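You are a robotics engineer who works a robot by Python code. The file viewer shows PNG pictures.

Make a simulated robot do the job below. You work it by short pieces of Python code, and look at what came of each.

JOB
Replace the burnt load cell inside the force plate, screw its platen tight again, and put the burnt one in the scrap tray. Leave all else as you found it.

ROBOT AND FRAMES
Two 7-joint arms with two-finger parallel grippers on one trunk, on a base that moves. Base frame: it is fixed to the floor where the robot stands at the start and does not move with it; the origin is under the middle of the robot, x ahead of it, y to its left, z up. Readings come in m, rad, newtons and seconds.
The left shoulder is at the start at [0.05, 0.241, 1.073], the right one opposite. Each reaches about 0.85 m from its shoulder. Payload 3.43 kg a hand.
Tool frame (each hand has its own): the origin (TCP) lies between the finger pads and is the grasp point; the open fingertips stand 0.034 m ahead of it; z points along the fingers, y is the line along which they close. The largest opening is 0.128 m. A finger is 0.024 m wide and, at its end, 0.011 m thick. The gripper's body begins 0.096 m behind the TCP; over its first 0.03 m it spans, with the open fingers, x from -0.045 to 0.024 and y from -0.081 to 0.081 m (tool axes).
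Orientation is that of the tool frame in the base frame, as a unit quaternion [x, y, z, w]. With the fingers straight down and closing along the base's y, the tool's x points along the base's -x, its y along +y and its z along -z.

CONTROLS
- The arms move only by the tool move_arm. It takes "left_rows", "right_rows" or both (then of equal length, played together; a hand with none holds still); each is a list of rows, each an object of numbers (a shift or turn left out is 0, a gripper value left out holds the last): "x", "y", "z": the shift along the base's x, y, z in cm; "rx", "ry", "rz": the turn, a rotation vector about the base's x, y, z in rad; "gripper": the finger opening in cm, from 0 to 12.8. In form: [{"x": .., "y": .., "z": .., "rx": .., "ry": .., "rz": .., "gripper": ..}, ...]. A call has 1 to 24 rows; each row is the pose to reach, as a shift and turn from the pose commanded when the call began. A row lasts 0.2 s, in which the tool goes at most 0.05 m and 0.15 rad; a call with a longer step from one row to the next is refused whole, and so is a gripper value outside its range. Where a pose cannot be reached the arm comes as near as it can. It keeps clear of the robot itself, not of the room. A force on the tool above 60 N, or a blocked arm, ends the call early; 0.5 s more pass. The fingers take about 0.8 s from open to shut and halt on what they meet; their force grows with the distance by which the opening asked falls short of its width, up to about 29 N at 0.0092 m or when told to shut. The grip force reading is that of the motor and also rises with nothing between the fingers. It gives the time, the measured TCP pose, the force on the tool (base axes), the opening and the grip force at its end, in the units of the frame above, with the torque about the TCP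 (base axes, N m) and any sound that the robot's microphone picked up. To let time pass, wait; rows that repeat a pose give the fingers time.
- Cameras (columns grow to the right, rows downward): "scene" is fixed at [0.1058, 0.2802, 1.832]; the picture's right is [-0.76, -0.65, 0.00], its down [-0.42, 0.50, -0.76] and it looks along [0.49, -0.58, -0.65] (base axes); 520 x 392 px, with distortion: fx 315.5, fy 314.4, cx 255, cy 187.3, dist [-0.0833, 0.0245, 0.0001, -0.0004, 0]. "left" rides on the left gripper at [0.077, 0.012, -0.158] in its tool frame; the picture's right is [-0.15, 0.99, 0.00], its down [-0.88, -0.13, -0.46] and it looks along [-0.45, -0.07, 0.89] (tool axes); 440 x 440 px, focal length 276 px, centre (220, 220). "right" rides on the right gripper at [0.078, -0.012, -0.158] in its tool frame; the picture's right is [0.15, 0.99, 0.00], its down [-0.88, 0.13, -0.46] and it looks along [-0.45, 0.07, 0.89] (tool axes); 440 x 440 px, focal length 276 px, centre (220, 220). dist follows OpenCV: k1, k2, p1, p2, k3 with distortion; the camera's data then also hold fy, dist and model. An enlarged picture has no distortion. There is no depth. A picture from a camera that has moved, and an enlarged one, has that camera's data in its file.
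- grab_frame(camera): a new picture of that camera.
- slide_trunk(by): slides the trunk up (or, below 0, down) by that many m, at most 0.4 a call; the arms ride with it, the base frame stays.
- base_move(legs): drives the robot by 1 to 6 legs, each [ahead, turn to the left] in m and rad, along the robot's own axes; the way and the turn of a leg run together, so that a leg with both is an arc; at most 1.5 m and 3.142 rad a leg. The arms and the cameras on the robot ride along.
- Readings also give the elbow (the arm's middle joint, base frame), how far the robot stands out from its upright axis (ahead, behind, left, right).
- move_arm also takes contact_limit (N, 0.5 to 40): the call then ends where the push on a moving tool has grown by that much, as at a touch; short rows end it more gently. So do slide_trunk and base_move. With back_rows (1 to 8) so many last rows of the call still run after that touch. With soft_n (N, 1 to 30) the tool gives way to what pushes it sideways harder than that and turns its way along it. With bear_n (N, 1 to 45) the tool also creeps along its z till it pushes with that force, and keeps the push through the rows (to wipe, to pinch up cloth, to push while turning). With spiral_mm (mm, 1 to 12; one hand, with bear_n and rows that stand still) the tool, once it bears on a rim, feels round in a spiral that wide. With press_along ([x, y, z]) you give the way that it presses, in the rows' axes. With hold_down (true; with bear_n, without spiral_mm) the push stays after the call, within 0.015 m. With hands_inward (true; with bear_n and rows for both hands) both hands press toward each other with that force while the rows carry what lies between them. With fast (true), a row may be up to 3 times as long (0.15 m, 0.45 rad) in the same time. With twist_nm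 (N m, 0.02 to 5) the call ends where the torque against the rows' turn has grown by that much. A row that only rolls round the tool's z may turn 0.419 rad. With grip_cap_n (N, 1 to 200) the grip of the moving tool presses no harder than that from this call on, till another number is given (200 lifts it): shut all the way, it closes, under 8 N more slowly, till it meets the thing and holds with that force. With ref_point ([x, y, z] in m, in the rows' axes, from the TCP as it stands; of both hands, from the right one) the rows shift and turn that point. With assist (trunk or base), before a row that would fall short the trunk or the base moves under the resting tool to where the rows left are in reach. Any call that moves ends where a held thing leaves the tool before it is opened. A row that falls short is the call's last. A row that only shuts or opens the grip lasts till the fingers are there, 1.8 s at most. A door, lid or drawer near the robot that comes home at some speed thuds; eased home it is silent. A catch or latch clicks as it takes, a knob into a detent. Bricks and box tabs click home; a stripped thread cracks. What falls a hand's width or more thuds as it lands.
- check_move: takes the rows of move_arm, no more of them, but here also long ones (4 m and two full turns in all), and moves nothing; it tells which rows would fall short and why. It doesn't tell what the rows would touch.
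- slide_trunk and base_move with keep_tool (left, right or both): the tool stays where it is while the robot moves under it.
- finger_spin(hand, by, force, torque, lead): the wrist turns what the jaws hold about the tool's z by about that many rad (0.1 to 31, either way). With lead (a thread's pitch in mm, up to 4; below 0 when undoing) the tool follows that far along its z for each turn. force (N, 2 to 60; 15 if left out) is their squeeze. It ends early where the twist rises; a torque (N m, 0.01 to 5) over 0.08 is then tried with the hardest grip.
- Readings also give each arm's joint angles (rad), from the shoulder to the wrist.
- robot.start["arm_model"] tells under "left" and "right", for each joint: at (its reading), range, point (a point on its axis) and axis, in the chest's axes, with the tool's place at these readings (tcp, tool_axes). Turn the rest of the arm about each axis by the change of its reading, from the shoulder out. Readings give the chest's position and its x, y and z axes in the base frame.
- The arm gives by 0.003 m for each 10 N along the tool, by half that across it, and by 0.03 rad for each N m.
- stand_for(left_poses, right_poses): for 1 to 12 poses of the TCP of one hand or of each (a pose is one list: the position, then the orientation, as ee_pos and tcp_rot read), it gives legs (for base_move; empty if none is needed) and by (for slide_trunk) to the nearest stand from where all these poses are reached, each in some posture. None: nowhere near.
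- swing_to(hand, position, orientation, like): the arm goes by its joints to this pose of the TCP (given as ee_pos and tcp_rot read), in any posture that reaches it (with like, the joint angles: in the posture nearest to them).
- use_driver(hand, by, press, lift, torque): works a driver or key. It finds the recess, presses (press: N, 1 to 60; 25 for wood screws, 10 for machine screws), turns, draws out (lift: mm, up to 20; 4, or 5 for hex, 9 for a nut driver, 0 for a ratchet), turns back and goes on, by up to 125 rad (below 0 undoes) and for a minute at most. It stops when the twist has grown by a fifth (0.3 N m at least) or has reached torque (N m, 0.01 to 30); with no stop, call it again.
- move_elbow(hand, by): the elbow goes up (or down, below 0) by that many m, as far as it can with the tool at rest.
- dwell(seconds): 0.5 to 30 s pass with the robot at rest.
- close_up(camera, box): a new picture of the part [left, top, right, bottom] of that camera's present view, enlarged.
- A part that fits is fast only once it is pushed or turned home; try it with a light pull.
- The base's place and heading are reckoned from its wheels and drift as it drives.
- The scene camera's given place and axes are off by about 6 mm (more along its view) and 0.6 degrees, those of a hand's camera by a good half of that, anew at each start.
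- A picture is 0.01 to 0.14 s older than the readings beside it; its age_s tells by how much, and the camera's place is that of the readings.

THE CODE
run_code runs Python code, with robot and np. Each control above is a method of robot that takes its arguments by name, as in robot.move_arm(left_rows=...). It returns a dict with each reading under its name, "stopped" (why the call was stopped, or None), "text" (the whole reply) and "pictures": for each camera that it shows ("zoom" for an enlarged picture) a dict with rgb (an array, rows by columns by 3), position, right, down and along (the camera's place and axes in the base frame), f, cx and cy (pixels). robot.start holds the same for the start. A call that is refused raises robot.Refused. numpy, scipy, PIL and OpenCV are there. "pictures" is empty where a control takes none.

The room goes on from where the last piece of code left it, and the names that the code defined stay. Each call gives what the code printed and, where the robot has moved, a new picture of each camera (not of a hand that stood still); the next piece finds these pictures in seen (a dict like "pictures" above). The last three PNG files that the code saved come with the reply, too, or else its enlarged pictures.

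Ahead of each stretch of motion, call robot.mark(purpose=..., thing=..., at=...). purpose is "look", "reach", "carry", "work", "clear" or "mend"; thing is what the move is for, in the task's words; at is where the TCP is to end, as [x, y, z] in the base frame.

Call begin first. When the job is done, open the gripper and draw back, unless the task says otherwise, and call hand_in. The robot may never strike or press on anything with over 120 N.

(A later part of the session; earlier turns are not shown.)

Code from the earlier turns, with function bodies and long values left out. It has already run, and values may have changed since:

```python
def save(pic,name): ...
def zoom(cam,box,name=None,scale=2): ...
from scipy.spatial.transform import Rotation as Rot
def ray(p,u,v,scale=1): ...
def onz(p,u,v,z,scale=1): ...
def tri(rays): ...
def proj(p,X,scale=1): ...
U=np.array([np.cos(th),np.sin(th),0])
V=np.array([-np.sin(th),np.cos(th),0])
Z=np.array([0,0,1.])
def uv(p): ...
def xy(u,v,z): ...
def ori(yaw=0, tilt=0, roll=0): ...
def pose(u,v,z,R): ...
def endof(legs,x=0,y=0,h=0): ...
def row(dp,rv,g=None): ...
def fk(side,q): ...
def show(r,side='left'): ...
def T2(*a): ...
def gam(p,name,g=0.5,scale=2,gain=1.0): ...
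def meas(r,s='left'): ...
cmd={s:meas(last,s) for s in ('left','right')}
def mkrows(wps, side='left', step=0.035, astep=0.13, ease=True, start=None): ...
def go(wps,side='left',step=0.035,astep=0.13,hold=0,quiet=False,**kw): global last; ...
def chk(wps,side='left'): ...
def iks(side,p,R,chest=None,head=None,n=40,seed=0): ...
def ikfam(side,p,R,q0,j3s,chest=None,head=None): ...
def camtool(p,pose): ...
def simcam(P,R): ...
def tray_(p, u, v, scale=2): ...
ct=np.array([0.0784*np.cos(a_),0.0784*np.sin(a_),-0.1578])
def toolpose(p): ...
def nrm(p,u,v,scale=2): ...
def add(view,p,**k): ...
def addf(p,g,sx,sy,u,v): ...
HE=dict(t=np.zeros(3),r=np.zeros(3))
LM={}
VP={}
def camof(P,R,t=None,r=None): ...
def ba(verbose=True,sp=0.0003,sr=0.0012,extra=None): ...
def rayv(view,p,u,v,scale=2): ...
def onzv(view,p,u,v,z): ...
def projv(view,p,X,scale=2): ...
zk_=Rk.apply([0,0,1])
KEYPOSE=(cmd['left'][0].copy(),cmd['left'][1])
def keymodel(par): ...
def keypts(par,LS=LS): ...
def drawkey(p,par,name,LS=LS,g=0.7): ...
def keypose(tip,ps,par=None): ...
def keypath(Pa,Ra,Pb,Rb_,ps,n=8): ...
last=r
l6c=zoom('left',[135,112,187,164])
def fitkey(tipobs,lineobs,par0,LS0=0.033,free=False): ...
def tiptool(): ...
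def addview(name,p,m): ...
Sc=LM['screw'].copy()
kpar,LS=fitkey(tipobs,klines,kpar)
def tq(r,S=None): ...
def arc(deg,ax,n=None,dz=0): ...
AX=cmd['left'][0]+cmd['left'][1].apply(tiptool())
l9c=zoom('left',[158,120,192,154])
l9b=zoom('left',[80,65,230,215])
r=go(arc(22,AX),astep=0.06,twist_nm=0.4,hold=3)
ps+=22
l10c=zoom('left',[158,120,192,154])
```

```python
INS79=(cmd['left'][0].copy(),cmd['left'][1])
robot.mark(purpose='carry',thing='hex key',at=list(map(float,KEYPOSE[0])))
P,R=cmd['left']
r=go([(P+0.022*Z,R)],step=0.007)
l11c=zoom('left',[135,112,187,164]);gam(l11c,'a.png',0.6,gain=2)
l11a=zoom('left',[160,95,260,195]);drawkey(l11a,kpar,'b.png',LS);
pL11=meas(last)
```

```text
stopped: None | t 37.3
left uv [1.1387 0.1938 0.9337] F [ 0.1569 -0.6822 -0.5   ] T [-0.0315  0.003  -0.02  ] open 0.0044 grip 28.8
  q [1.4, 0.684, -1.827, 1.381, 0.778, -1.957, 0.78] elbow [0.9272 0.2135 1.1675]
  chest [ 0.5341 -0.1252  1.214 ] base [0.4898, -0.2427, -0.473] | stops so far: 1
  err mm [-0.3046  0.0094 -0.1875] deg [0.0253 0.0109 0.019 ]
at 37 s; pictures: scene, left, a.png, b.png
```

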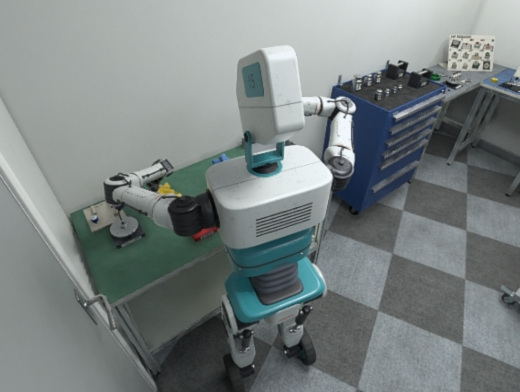

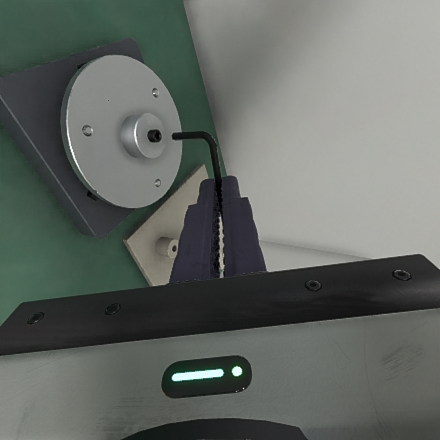

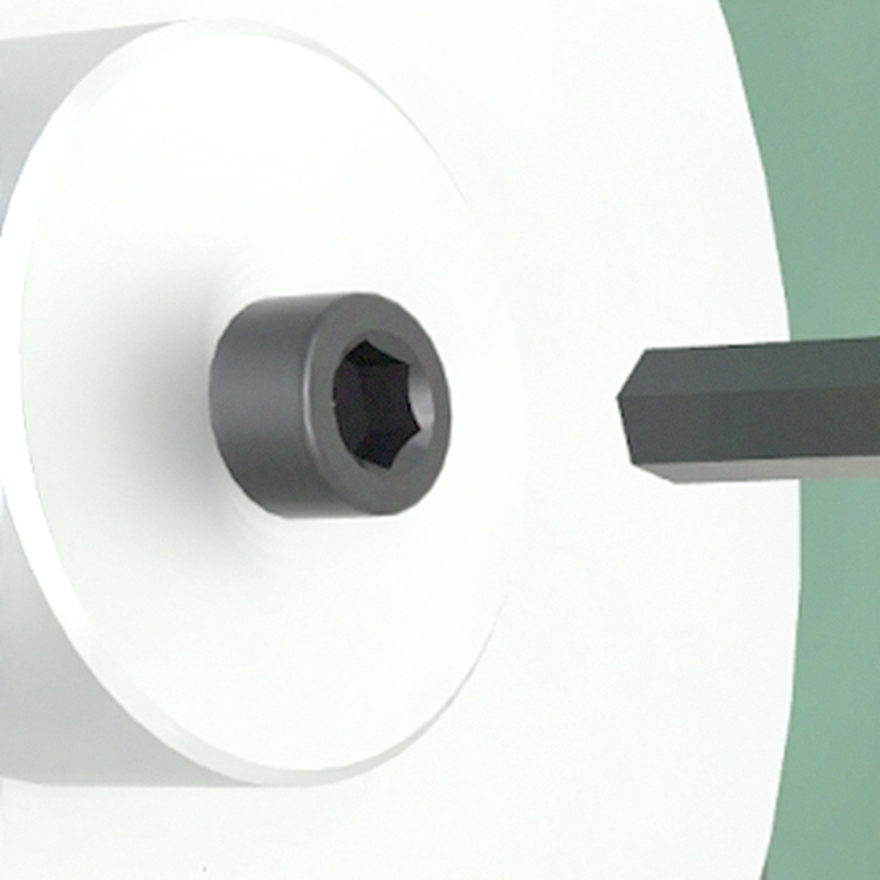

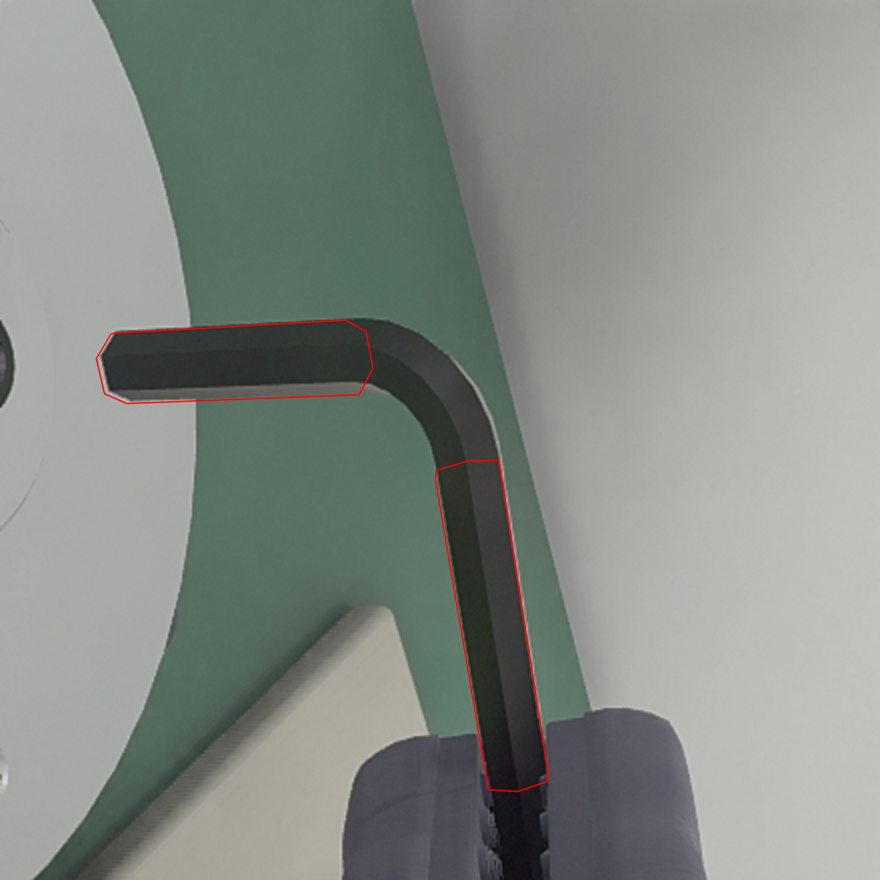

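```python
addview('11',l11c,pL11)
def hexang(view,p,qs,c,z):
    c=uv(onzv(view,p,*c,z));h=np.array([uv(onzv(view,p,*q,z-0.0003)) for q in qs])-c
    return np.degrees(np.arctan2(h[:,1],h[:,0]))%60,np.linalg.norm(h[:,:2],axis=1)
print(hexang('11',l11c,[(367,340),(408,363),(420,430),(390,471)],(383,403),Sc[2]))
print(hexang('6',l6c,[(287,394),(329,412),(347,474),(320,520)],(308,456),Sc[2]))
l11b=zoom('left',[60,70,190,200],'a.png')
print({n:projv('11',l11b,LM[n]) for n in ('pinL','pinR','pinB','screw')})
```

```text
(array([42.8114, 44.3538, 41.0044, 42.8224]), array([0.0028, 0.0028, 0.0028, 0.003 ]))
(array([58.8156,  0.243 , 58.935 , 59.1373]), array([0.0028, 0.0028, 0.0029, 0.0029]))
{'pinL': array([654.852 , 151.9539]), 'pinR': array([190.1929, 408.2592]), 'pinB': array([667.3714, 764.4202]), 'screw': array([659.5121, 444.5535])}
at 37 s; pictures: a.png
```

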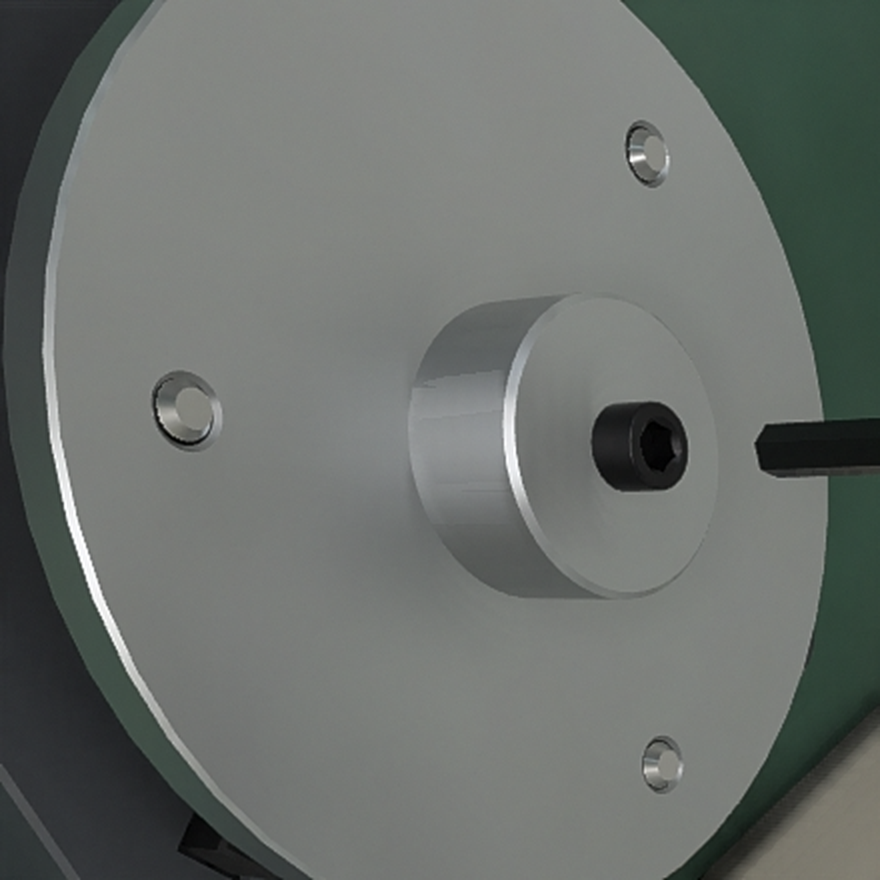

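```python
add('11',l11b,pinL=(655,153),pinR=(192,410),pinB=(668,764),hub=(619,446));add('11',l11c,screw=(381,403))
s=ba(sp=0.0005,verbose=False);print(2*s.cost,HE)
Pa=KEYPOSE[0]+0.035*Z-0.015*U
pth=keypath(Pa,KEYPOSE[1],*cmd['left'],79)
pth=pth[-2::-1]+[(Pa,KEYPOSE[1])]
pth=[(P+Z*0.035*np.sin(np.pi*(i+1)/8),R) for i,(P,R) in enumerate(pth)]
q=np.array(last['left_joint angles'])
for P,R in pth:
    q,e,c=ikfam('left',P,R,q,(-1.83,))[0]
    C,e1,e2,e3=keymodel(kpar)
    print(uv(P).round(3),q.round(2),e.round(3),'tip',uv(P+R.apply(tiptool())).round(3),'end',uv(P+R.apply(C-0.093*e1)).round(3),'cam',uv(P+R.apply(ct)).round(3))
chk(pth+[KEYPOSE])
```

```text
59.19532037952752 {'t': array([ 0.0007, -0.0005, -0.0066]), 'r': array([-0.0022, -0.008 ,  0.0055])}
[1.179 0.197 0.946] [ 1.45  0.74 -1.83  1.4   0.73 -1.79  1.  ] [0.922 0.226 1.18 ] tip [1.155 0.219 0.885] end [1.233 0.212 0.946] cam [1.057 0.092 1.018]
[1.213 0.197 0.956] [ 1.5   0.79 -1.83  1.4   0.72 -1.62  1.23] [0.916 0.24  1.192] tip [1.206 0.206 0.888] end [1.265 0.216 0.966] cam [1.08  0.097 1.015]
[1.241 0.197 0.96 ] [ 1.53  0.84 -1.83  1.39  0.74 -1.44  1.45] [0.909 0.254 1.2  ] tip [1.248 0.19  0.892] end [1.289 0.223 0.975] cam [1.104 0.1   1.013]
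[1.263 0.201 0.957] [ 1.55  0.89 -1.83  1.36  0.8  -1.25  1.64] [0.9   0.268 1.204] tip [1.281 0.179 0.894] end [1.305 0.235 0.971] cam [1.127 0.105 1.014]
[1.278 0.21  0.946] [ 1.54  0.94 -1.83  1.3   0.89 -1.06  1.8 ] [0.892 0.28  1.204] tip [1.305 0.175 0.893] end [1.315 0.252 0.955] cam [1.146 0.115 1.015]
[1.286 0.225 0.929] [ 1.52  0.98 -1.83  1.21  1.06 -0.88  1.88] [0.884 0.29  1.2  ] tip [1.32  0.183 0.886] end [1.317 0.273 0.927] cam [1.164 0.133 1.015]
[1.288 0.248 0.906] [ 1.48  1.   -1.83  1.07  1.32 -0.75  1.85] [0.88  0.294 1.193] tip [1.329 0.202 0.874] end [1.312 0.297 0.893] cam [1.179 0.162 1.015]
[1.285 0.276 0.881] [ 1.43  0.98 -1.83  0.86  1.69 -0.71  1.71] [0.883 0.289 1.182] tip [1.331 0.231 0.856] end [1.3   0.325 0.856] cam [1.195 0.2   1.012]
every row is in reach
at 37 s; pictures: scene
```

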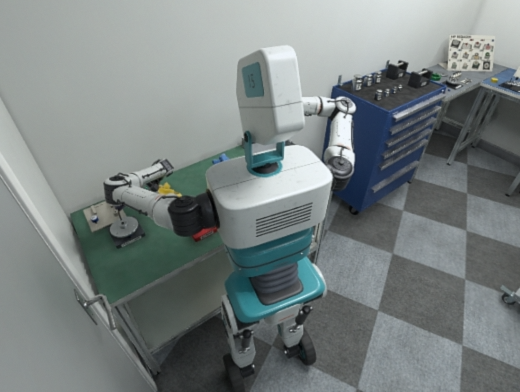

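```python
robot.mark(purpose='carry',thing='hex key',at=list(map(float,KEYPOSE[0])))
r=go(pth+[(KEYPOSE[0]+0.008*Z-0.001*U,KEYPOSE[1])],astep=0.14,step=0.03)
l12a=zoom('left',[160,95,260,195]);drawkey(l12a,kpar,'a.png',LS);
```

```text
stopped: None | t 41.7
left uv [1.2975 0.2769 0.8539] F [-0.2476 -0.2621  0.1   ] T [ 0.0292  0.0067 -0.01  ] open 0.0044 grip 29.0
  q [1.121, 0.859, -1.196, 0.667, 1.368, -0.84, 1.576] elbow [0.8876 0.2667 1.1259]
  chest [ 0.5342 -0.125   1.2142] base [0.4898, -0.2427, -0.473] | stops so far: 1
  err mm [-1.8197  0.7042  0.2164] deg [-0.1246  0.1919  0.0159]
at 42 s; pictures: scene, left, a.png
```

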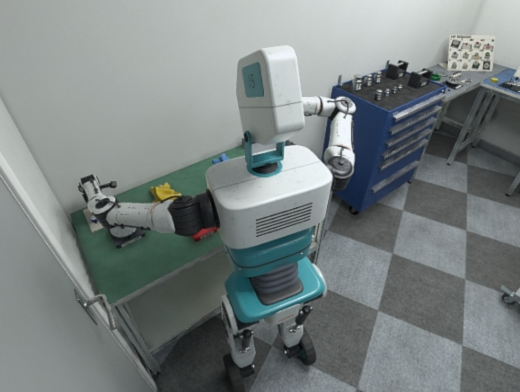

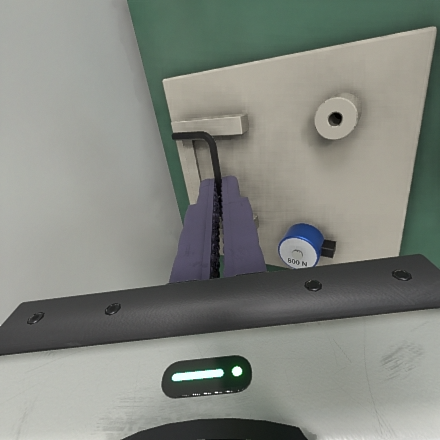

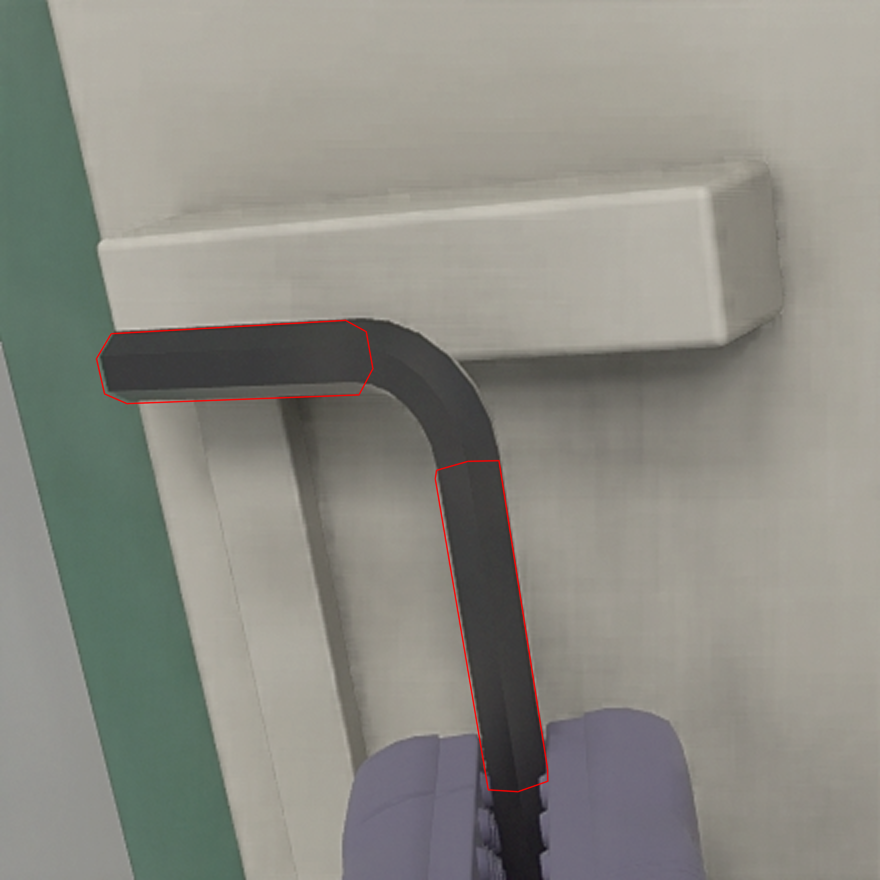

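```python
addview('12',l12a,meas(last));add('12',l12a,bRt=(707,189),bRb=(767,160),bRt2=(722,345))
s=ba(sp=0.0005,verbose=False);d=VP['5'][0]-VP['12'][0];print(uv(d))
P,R=cmd['left']
r=go([(P+d-0.001*V+0.0002*Z,R)],step=0.003,contact_limit=3)
robot.mark(purpose='clear',thing='hex key',at=list(map(float,cmd['left'][0]-0.04*zk_)))
r=go([(cmd['left'][0],cmd['left'][1],1.2)],hold=1)
l13a=zoom('left',[160,95,260,195],'a.png')
```

```text
[ 0.0012  0.0002 -0.0079]
stopped: None | t 42.9
left uv [1.2989 0.2754 0.8472] F [-0.4055 -0.9141  0.8   ] T [-0.0173 -0.0142 -0.03  ] open 0.0044 grip 29.2
  q [1.112, 0.838, -1.189, 0.632, 1.374, -0.826, 1.557] elbow [0.8892 0.2592 1.1234]
  chest [ 0.5341 -0.1249  1.2142] base [0.4898, -0.2427, -0.473] | stops so far: 1
  err mm [-1.5918  0.0359  1.2429] deg [-0.085   0.0176 -0.0662]
stopped: None | t 43.8
left uv [1.2988 0.2754 0.8472] F [0.1053 0.4346 0.1   ] T [-0.0307  0.0442 -0.03  ] open 0.0123 grip 0.0
  q [1.112, 0.84, -1.189, 0.634, 1.374, -0.826, 1.557] elbow [0.8892 0.2592 1.1234]
  chest [ 0.534  -0.1249  1.2142] base [0.4898, -0.2427, -0.473] | stops so far: 1
  err mm [-1.7116  0.111   1.2429] deg [-0.1016  0.1734 -0.0712]
at 44 s; pictures: scene, left, a.png
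```

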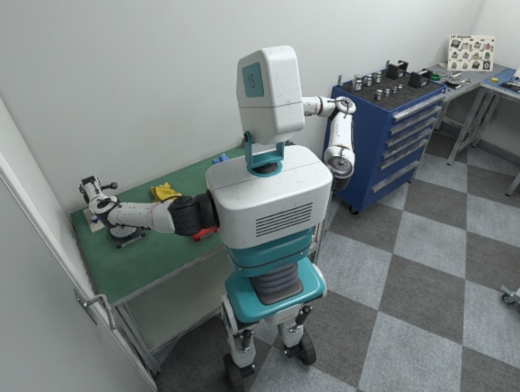

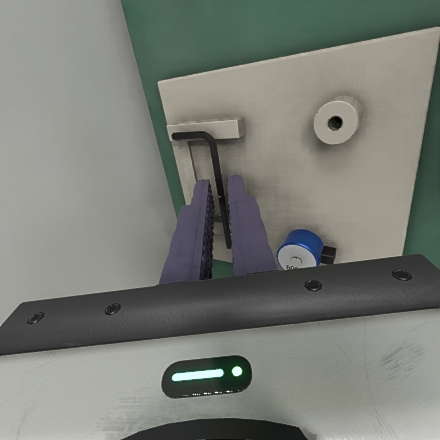

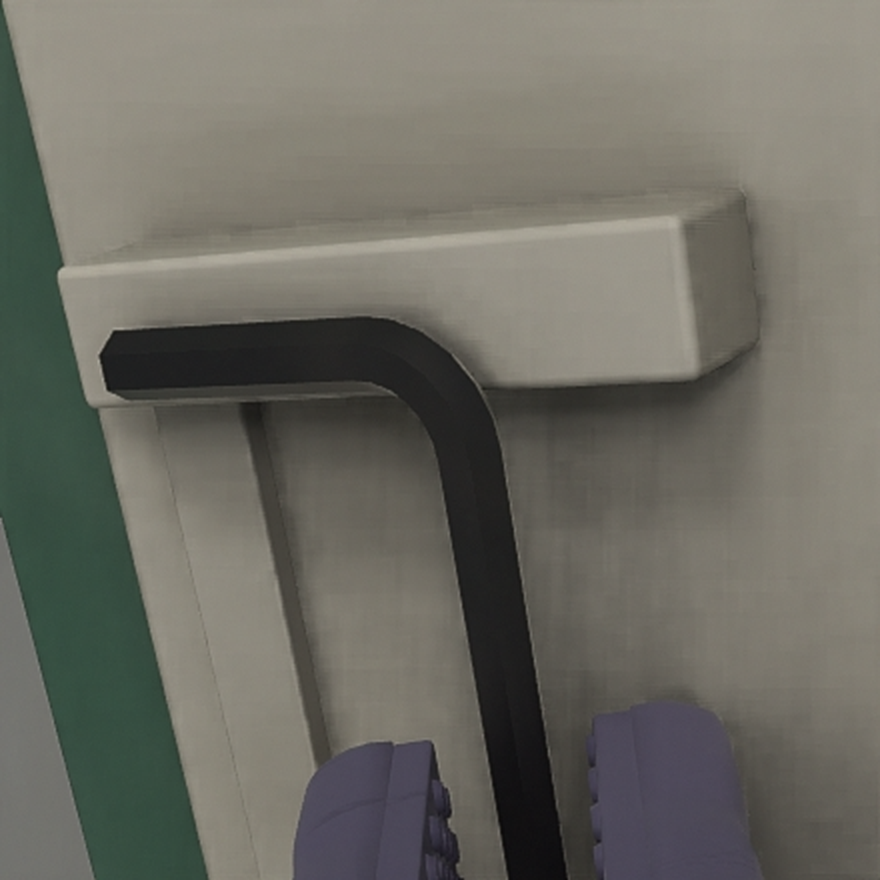

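```python
Sc=LM['screw'].copy();print(uv(Sc),uv(LM['hub']))
P,R=cmd['left']
Ps=np.r_[Sc[:2],LM['hub'][2]+0.001+0.034]
robot.mark(purpose='reach',thing='platen screw',at=list(map(float,Ps)))
Rs=ori(0)
r=go([(P-0.02*zk_,R),(P-0.05*zk_+0.01*Z,R),(xy(1.19,0.25,0.945),ori(50,16),2.0),(Ps+0.04*Z+0.012*U,ori(5,1.5),2.0),(Ps+0.018*Z,Rs,2.0)],step=0.025,astep=0.13)
l14=zoom('left',[140,95,300,255],'a.png');pL14=meas(last)
```

```text
[1.099  0.2266 0.87  ] [1.0986 0.2268 0.8638]
stopped: None | t 47.6
left uv [1.098  0.2262 0.9169] F [0.1725 0.1423 1.1   ] T [-0.0173 -0.0142  0.    ] open 0.0203 grip 0.2
  q [1.203, 1.229, -1.278, 1.47, 1.456, -1.508, 0.471] elbow [0.8265 0.3445 1.1731]
  chest [ 0.5338 -0.1254  1.2139] base [0.4898, -0.2427, -0.473] | stops so far: 1
  err mm [-0.9597 -0.4383  0.1104] deg [ 0.0881  0.2408 -0.1493]
at 48 s; pictures: scene, left, a.png
```

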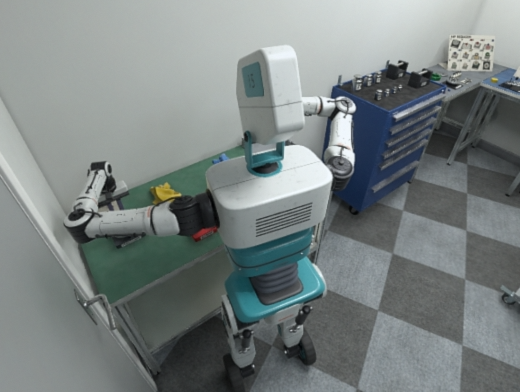

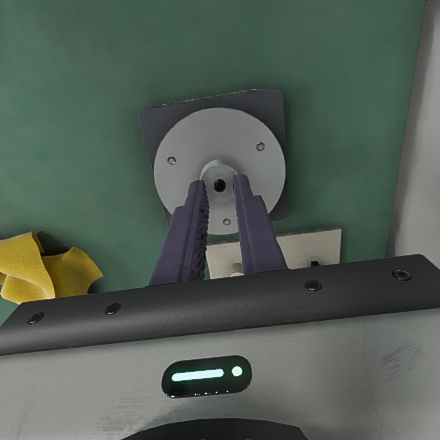

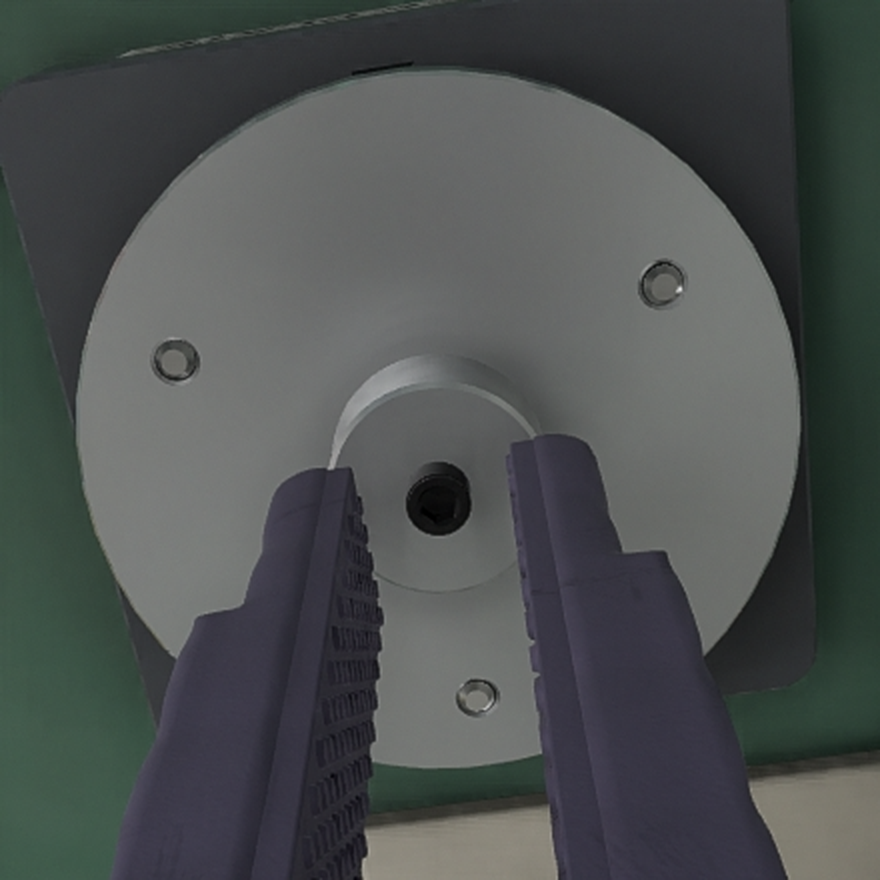

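```python
addview('14',l14,pL14);add('14',l14,pinR=(175,361),pinL=(663,285),pinB=(478,699),screw=(439,505))
s=ba(sp=0.0005,verbose=False);print(2*s.cost,HE);Sc=LM['screw'].copy();print(uv(Sc),uv(LM['hub']))
print('bench left edge',[uv(onzv('14',seen['left'],2*u+.5,2*v+.5,0.802)) for u,v in [(420,0),(386,258)]])
e=VP['14'][0]-cmd['left'][0];print('true-cmd',uv(e))
Ps=np.r_[Sc[:2],LM['hub'][2]+0.001+0.034]
r=go([(Ps-0.7*e,Rs)],step=0.006,contact_limit=3)
l15=zoom('left',[140,95,300,255],'a.png');pL15=meas(last)
```

```text
73.32452885580445 {'t': array([ 0.0007, -0.0005, -0.0069]), 'r': array([-0.0023, -0.0079,  0.0048])}
[1.0987 0.2263 0.8703] [1.0983 0.2265 0.8641]
bench left edge [array([0.9907, 0.408 , 0.802 ]), array([1.248 , 0.4108, 0.802 ])]
true-cmd [-0.0006  0.0002  0.0006]
stopped: None | t 49.0
left uv [1.0975 0.2267 0.8994] F [ 0.4268 -0.5175 -1.    ] T [-0.0142  0.0173  0.02  ] open 0.0203 grip 0.0
  q [1.204, 1.223, -1.332, 1.457, 1.461, -1.454, 0.471] elbow [0.8262 0.3456 1.1723]
  chest [ 0.5343 -0.1251  1.2132] base [0.4898, -0.2427, -0.473] | stops so far: 1
  err mm [-1.6626  0.5513  0.6543] deg [-0.0258  0.2276 -0.0225]
at 49 s; pictures: scene, left, a.png
```

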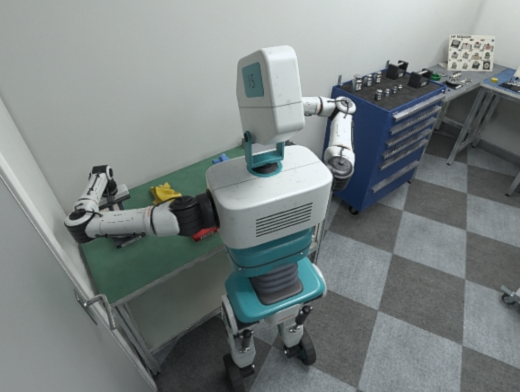

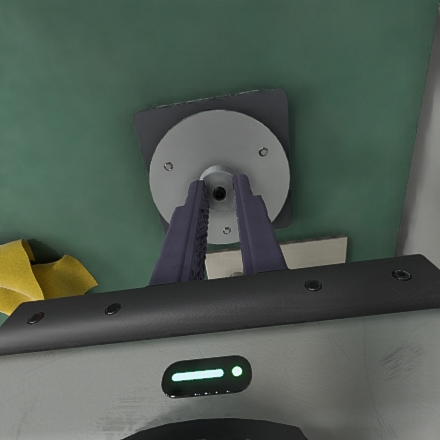

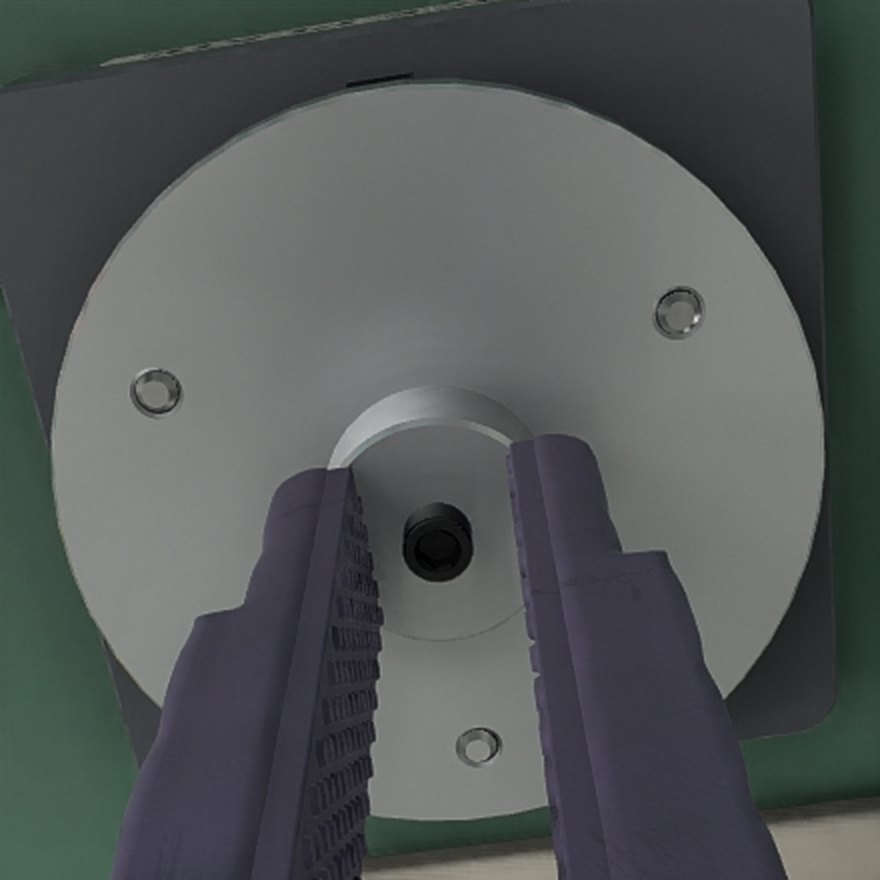

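```python
addview('15',l15,pL15);add('15',l15,pinR=(156,393),pinL=(680,313),pinB=(479,749),screw=(438,548))
s=ba(sp=0.0005,verbose=False);Sc=LM['screw'].copy()
P,R=VP['15'];o=R.inv().apply(Sc-P);print('screw top in tool',o)
if np.hypot(*o[:2])<0.0012:
    robot.mark(purpose='work',thing='platen screw',at=list(map(float,Ps+0.008*Z)))
    r=robot.finger_spin(hand='left',by=-31,force=15,lead=-1.0);last=r;show(r);print(r['text'])
    l16=zoom('left',[140,95,300,255],'a.png')
```

```text
screw top in tool [-0.0003 -0.0008  0.0294]
stopped: it has come off its thread and is still held | t 109.2
left uv [1.0979 0.2283 0.9078] F [ 0.8693 -0.2106  0.1   ] T [-0.012   0.0075  0.    ] open 0.0089 grip 18.8
  q [0.59, 0.92, -0.264, 1.447, 0.977, -1.881, 2.435] elbow [0.8201 0.299  1.0633]
  chest [ 0.5337 -0.1243  1.2155] base [0.4898, -0.2427, -0.473] | stopped: it has come off its thread and is still held
clock: 109.2
left_ee_pos: [1.1211, -0.0235, 0.9078]
left_tcp_rot: [0.813, -0.583, -0.002, 0.006]
left_force: [0.8, -0.4, 0.1]
left_ft_torque: [-0.01, 0.01, 0.0]
left_opening: 0.0089
left_grasp_force: 18.8
left_joint angles: [0.59, 0.92, -0.264, 1.447, 0.977, -1.881, 2.435]
left_elbow: [0.8662, 0.1076, 1.0633]
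right_ee_pos: [0.7475, -0.5133, 1.1059]
right_tcp_rot: [0.234, 0.972, 0.0, -0.001]
right_force: [-0.1, -0.5, 0.6]
right_ft_torque: [0.02, -0.01, 0.05]
right_opening: 0.1281
right_grasp_force: 0.0
right_joint angles: [1.822, 0.663, -1.403, 2.068, -1.237, 1.752, -1.688]
right_elbow: [0.5692, -0.7466, 1.2821]
trunk travel left (down, up): [-0.385, 0.016]
robot x, y, heading: [0.4898, -0.2427, -0.473]
stands out: [0.532, 0.28, 0.55, 0.479]
chest position: [0.4923, -0.2407, 1.2155]
chest axes: [[0.8905, -0.4551, 0.0], [0.4551, 0.8905, 0.0], [0.0, 0.0, 1.0]]
stops so far: 1
fingers rolled: -27.227
strokes: 10
stopped: it has come off its thread and is still held
at 109 s; pictures: scene, left, a.png
```

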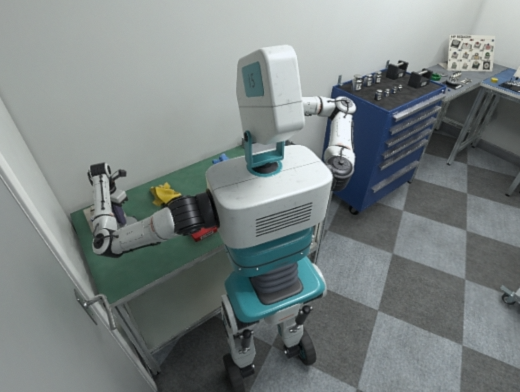

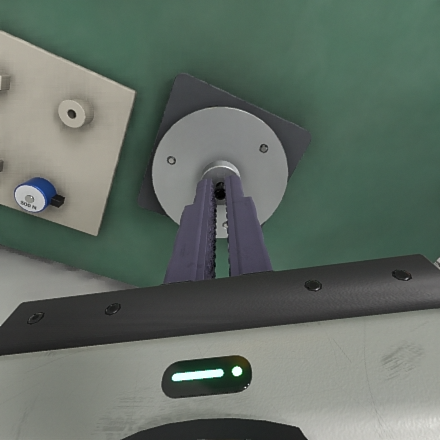

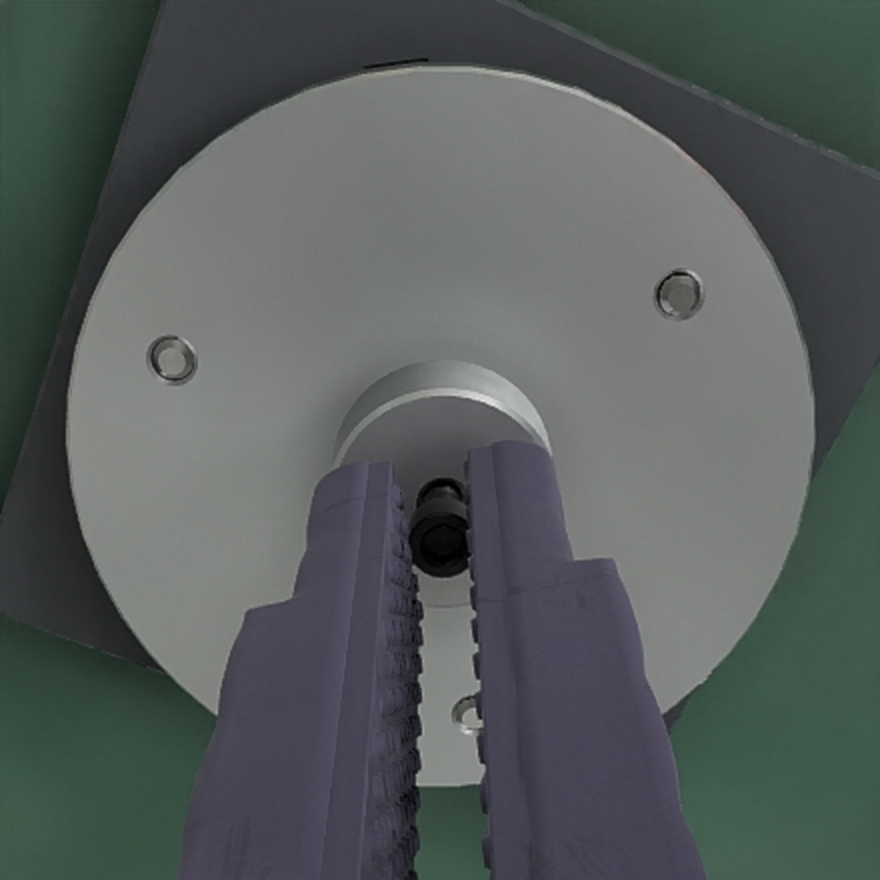

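```python
pL16=meas(last);l16b=zoom('left',[0,85,140,225],'b.png')
addview('16',l16,pL16);add('16',l16,pinB=(171,360),pinR=(680,294))
s=ba(sp=0.0005,verbose=False)
cmd['left']=VP['16'];P,R=cmd['left'];print(uv(R.apply([0,0,1])),uv(R.apply([1,0,0])),R.inv().apply(Sc-P))
OUTPOSE=VP['16']
robot.mark(purpose='carry',thing='platen screw',at=list(map(float,LM['holder']+0.042*Z)))
r=go([(P+0.04*Z,R)],step=0.008,contact_limit=6)
l17=zoom('left',[140,95,300,255],'a.png');pL17=meas(last)
l17c=zoom('left',[195,160,245,210]);gam(l17c,'c.png',0.6,gain=2)
```

```text
[-0.0095 -0.0109 -0.9999] [ 0.5247 -0.8513  0.0043] [0.0012 0.0003 0.0381]
stopped: None | t 111.3
left uv [1.0991 0.2281 0.9486] F [ 0.0381  0.727  -0.4   ] T [ 0.012  -0.0075 -0.05  ] open 0.0089 grip 19.7
  q [0.737, 1.04, -0.443, 1.471, 1.148, -1.873, 2.51] elbow [0.8256 0.3241 1.1046]
  chest [ 0.5336 -0.1243  1.2151] base [0.4898, -0.2427, -0.473] | stops so far: 1
  err mm [0.4809 0.2688 0.2434] deg [-0.0682 -0.1291  0.0142]
at 111 s; pictures: scene, left, b.png, a.png, c.png
```

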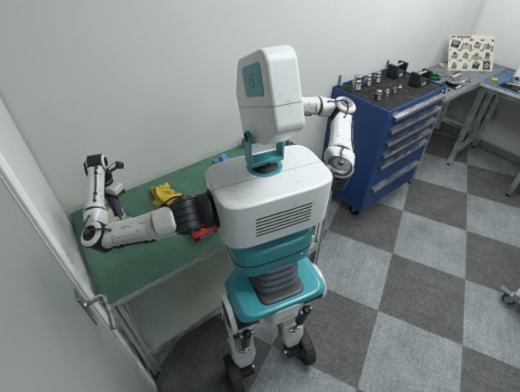

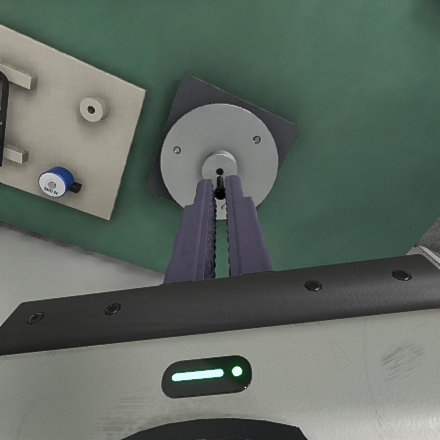

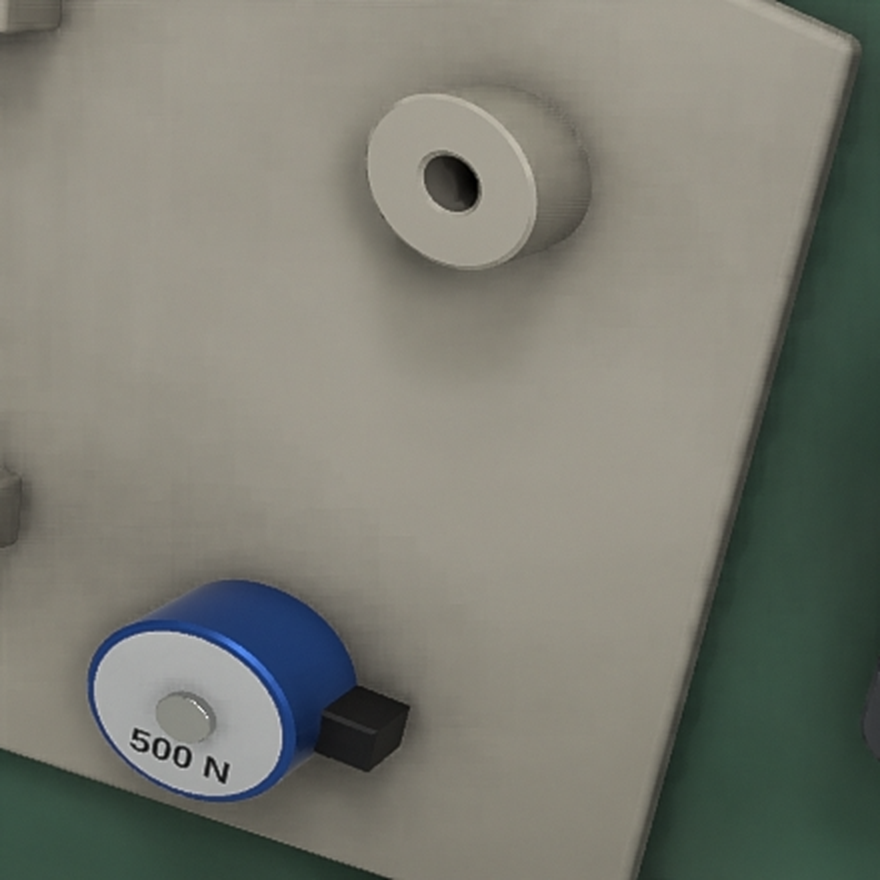

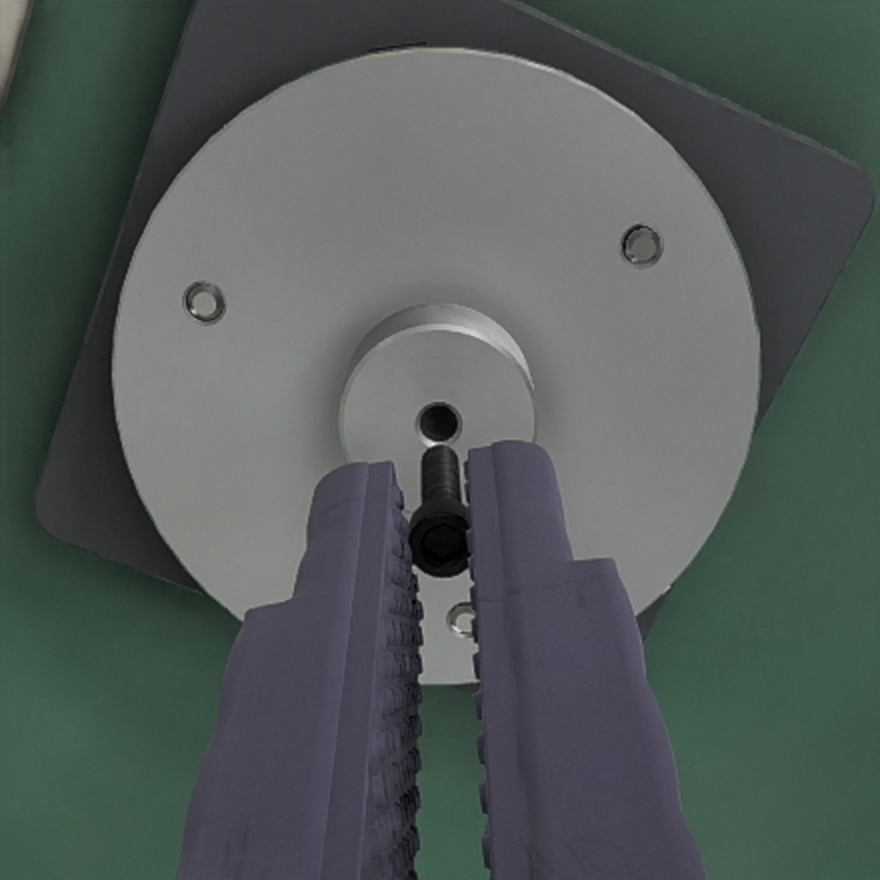

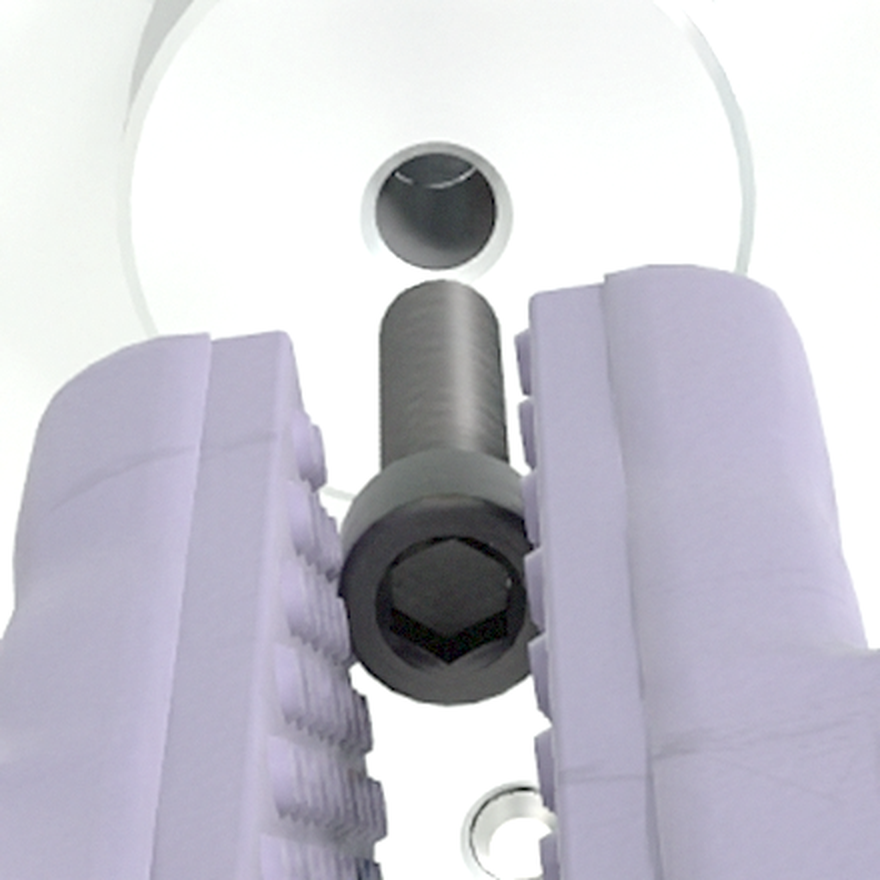

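```python
add('16',l16b,holder=(449,182),cell2=(183,718))
addview('17',l17,pL17);add('17',l17,pinB=(204,303),pinR=(642,246));add('17',l17c,hub=(437,213))
s=ba(sp=0.0005);Sc=LM['screw'].copy()
P,R=VP['17']
hd=tri([rayv('17',l17c,447,600),(Sc,Z)]);tp=tri([rayv('17',l17c,440,335),(Sc,Z)])
print(uv(hd[0]),hd[1],uv(tp[0]),tp[1]);scr_head=R.inv().apply(hd[0]-P);scr_tip=R.inv().apply(tp[0]-P);print(scr_head,scr_tip)
LM0={k:v.copy() for k,v in LM.items()}
r=robot.base_move(legs=[[0,-0.27]],keep_tool='left');last=r;show(r,'both')
l18=zoom('left',[140,95,300,255],'a.png');pL18=meas(last)
l18b=zoom('left',[0,60,150,210],'b.png')
```

```text
cost 84.97834809600698 n 129 HE t [ 0.8257 -0.2022 -7.3974] [0.2742 0.2727 0.3938] r [-0.0592 -0.4208  0.2948] [0.0628 0.057  0.0607] finger [0.0116 0.0339 0.0007]
 view 1 [-0.03  0.05 -0.03] [ 0.02 -0.01  0.03]
 view 2 [-0.55 -0.24 -0.3 ] [-0.03  0.03  0.05]
 view 3 [-0.13  0.27 -0.24] [-0.01  0.01 -0.  ]
 view 4 [0.63 0.08 0.02] [ 0.   -0.01  0.01]
 view 5 [-0.31  0.62 -0.16] [ 0.   -0.   -0.01]
 view 6 [ 0.19 -0.86  0.03] [-0.05  0.01 -0.04]
 view 7 [ 0.15 -0.23 -0.24] [ 0.   -0.01 -0.03]
 view 11 [-0.35  0.21  0.19] [ 0.    0.   -0.01]
 view 12 [-0.29 -0.3  -0.13] [ 0.01  0.01 -0.01]
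 view 14 [0.25 1.15 0.08] [ 0.03 -0.01 -0.  ]
 view 15 [0.12 0.01 0.26] [ 0.01  0.01 -0.  ]
 view 16 [ 0.36 -0.32  0.57] [ 0.   -0.05 -0.04]
 view 17 [-0.04 -0.46 -0.03] [-0.01 -0.    0.  ]
  bLb [1.2939 0.3018 0.8078] [0.6 0.3 0.8]
  bLt [1.294  0.3015 0.8189] [0.6 0.3 0.8]
  bRb [1.2918 0.2223 0.8095] [0.6 0.2 1.1]
  bRt [1.2919 0.2223 0.8205] [0.6 0.2 1.1]
  bRt2 [1.2933 0.2342 0.8185] [0.5 0.2 0.7]
  cell [1.2703 0.2634 0.8303] [1.  0.6 1.7]
  cell2 [1.2559 0.3202 0.8294] [0.5 0.4 0.7]
  holder [1.2323 0.2278 0.8276] [0.3 0.2 0.6]
  hub [1.098  0.2265 0.8642] [0.2 0.2 0.4]
  k5 [1.3129 0.2759 0.8249] [1.  0.5 1.4]
  ktipv [1.3453 0.2292 0.8249] [3.9 0.3 4.5]
  pinB [1.1424 0.2264 0.8496] [0.2 0.2 0.4]
  pinL [1.0765 0.2645 0.8498] [0.2 0.2 0.4]
  pinR [1.0765 0.1883 0.8494] [0.2 0.2 0.4]
  screw [1.0984 0.2263 0.8704] [0.2 0.2 0.4]
[1.0985 0.2264 0.9207] [8.385938757767255e-05, 8.385938757727442e-05] [1.0984 0.2263 0.8854] [1.7052380840731135e-05, 1.7052380840510555e-05]
[0.0005 0.0001 0.0283] [ 0.0003 -0.0002  0.0636]
stopped: None | t 116.2
left uv [1.0971 0.2295 0.9482] F [-0.1657 -1.0642  0.3   ] T [0.0075 0.012  0.02  ] open 0.0089 grip 19.5
  q [0.216, 1.901, -0.651, 1.667, 1.901, -1.141, 2.517] elbow [0.836  0.3237 1.3058]
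right uv [ 0.7769 -0.4071  1.1053] F [1.0574 0.7562 0.1   ] T [-0.024  0.015  0.04 ] open 0.1281 grip 0.0
  q [1.82, 0.665, -1.4, 2.072, -1.236, 1.754, -1.688] elbow [ 0.5889 -0.6302  1.2797]
  chest [ 0.5349 -0.1244  1.2138] base [0.4917, -0.239, -0.735] | stops so far: 1
at 116 s; pictures: scene, right, a.png, b.png
```

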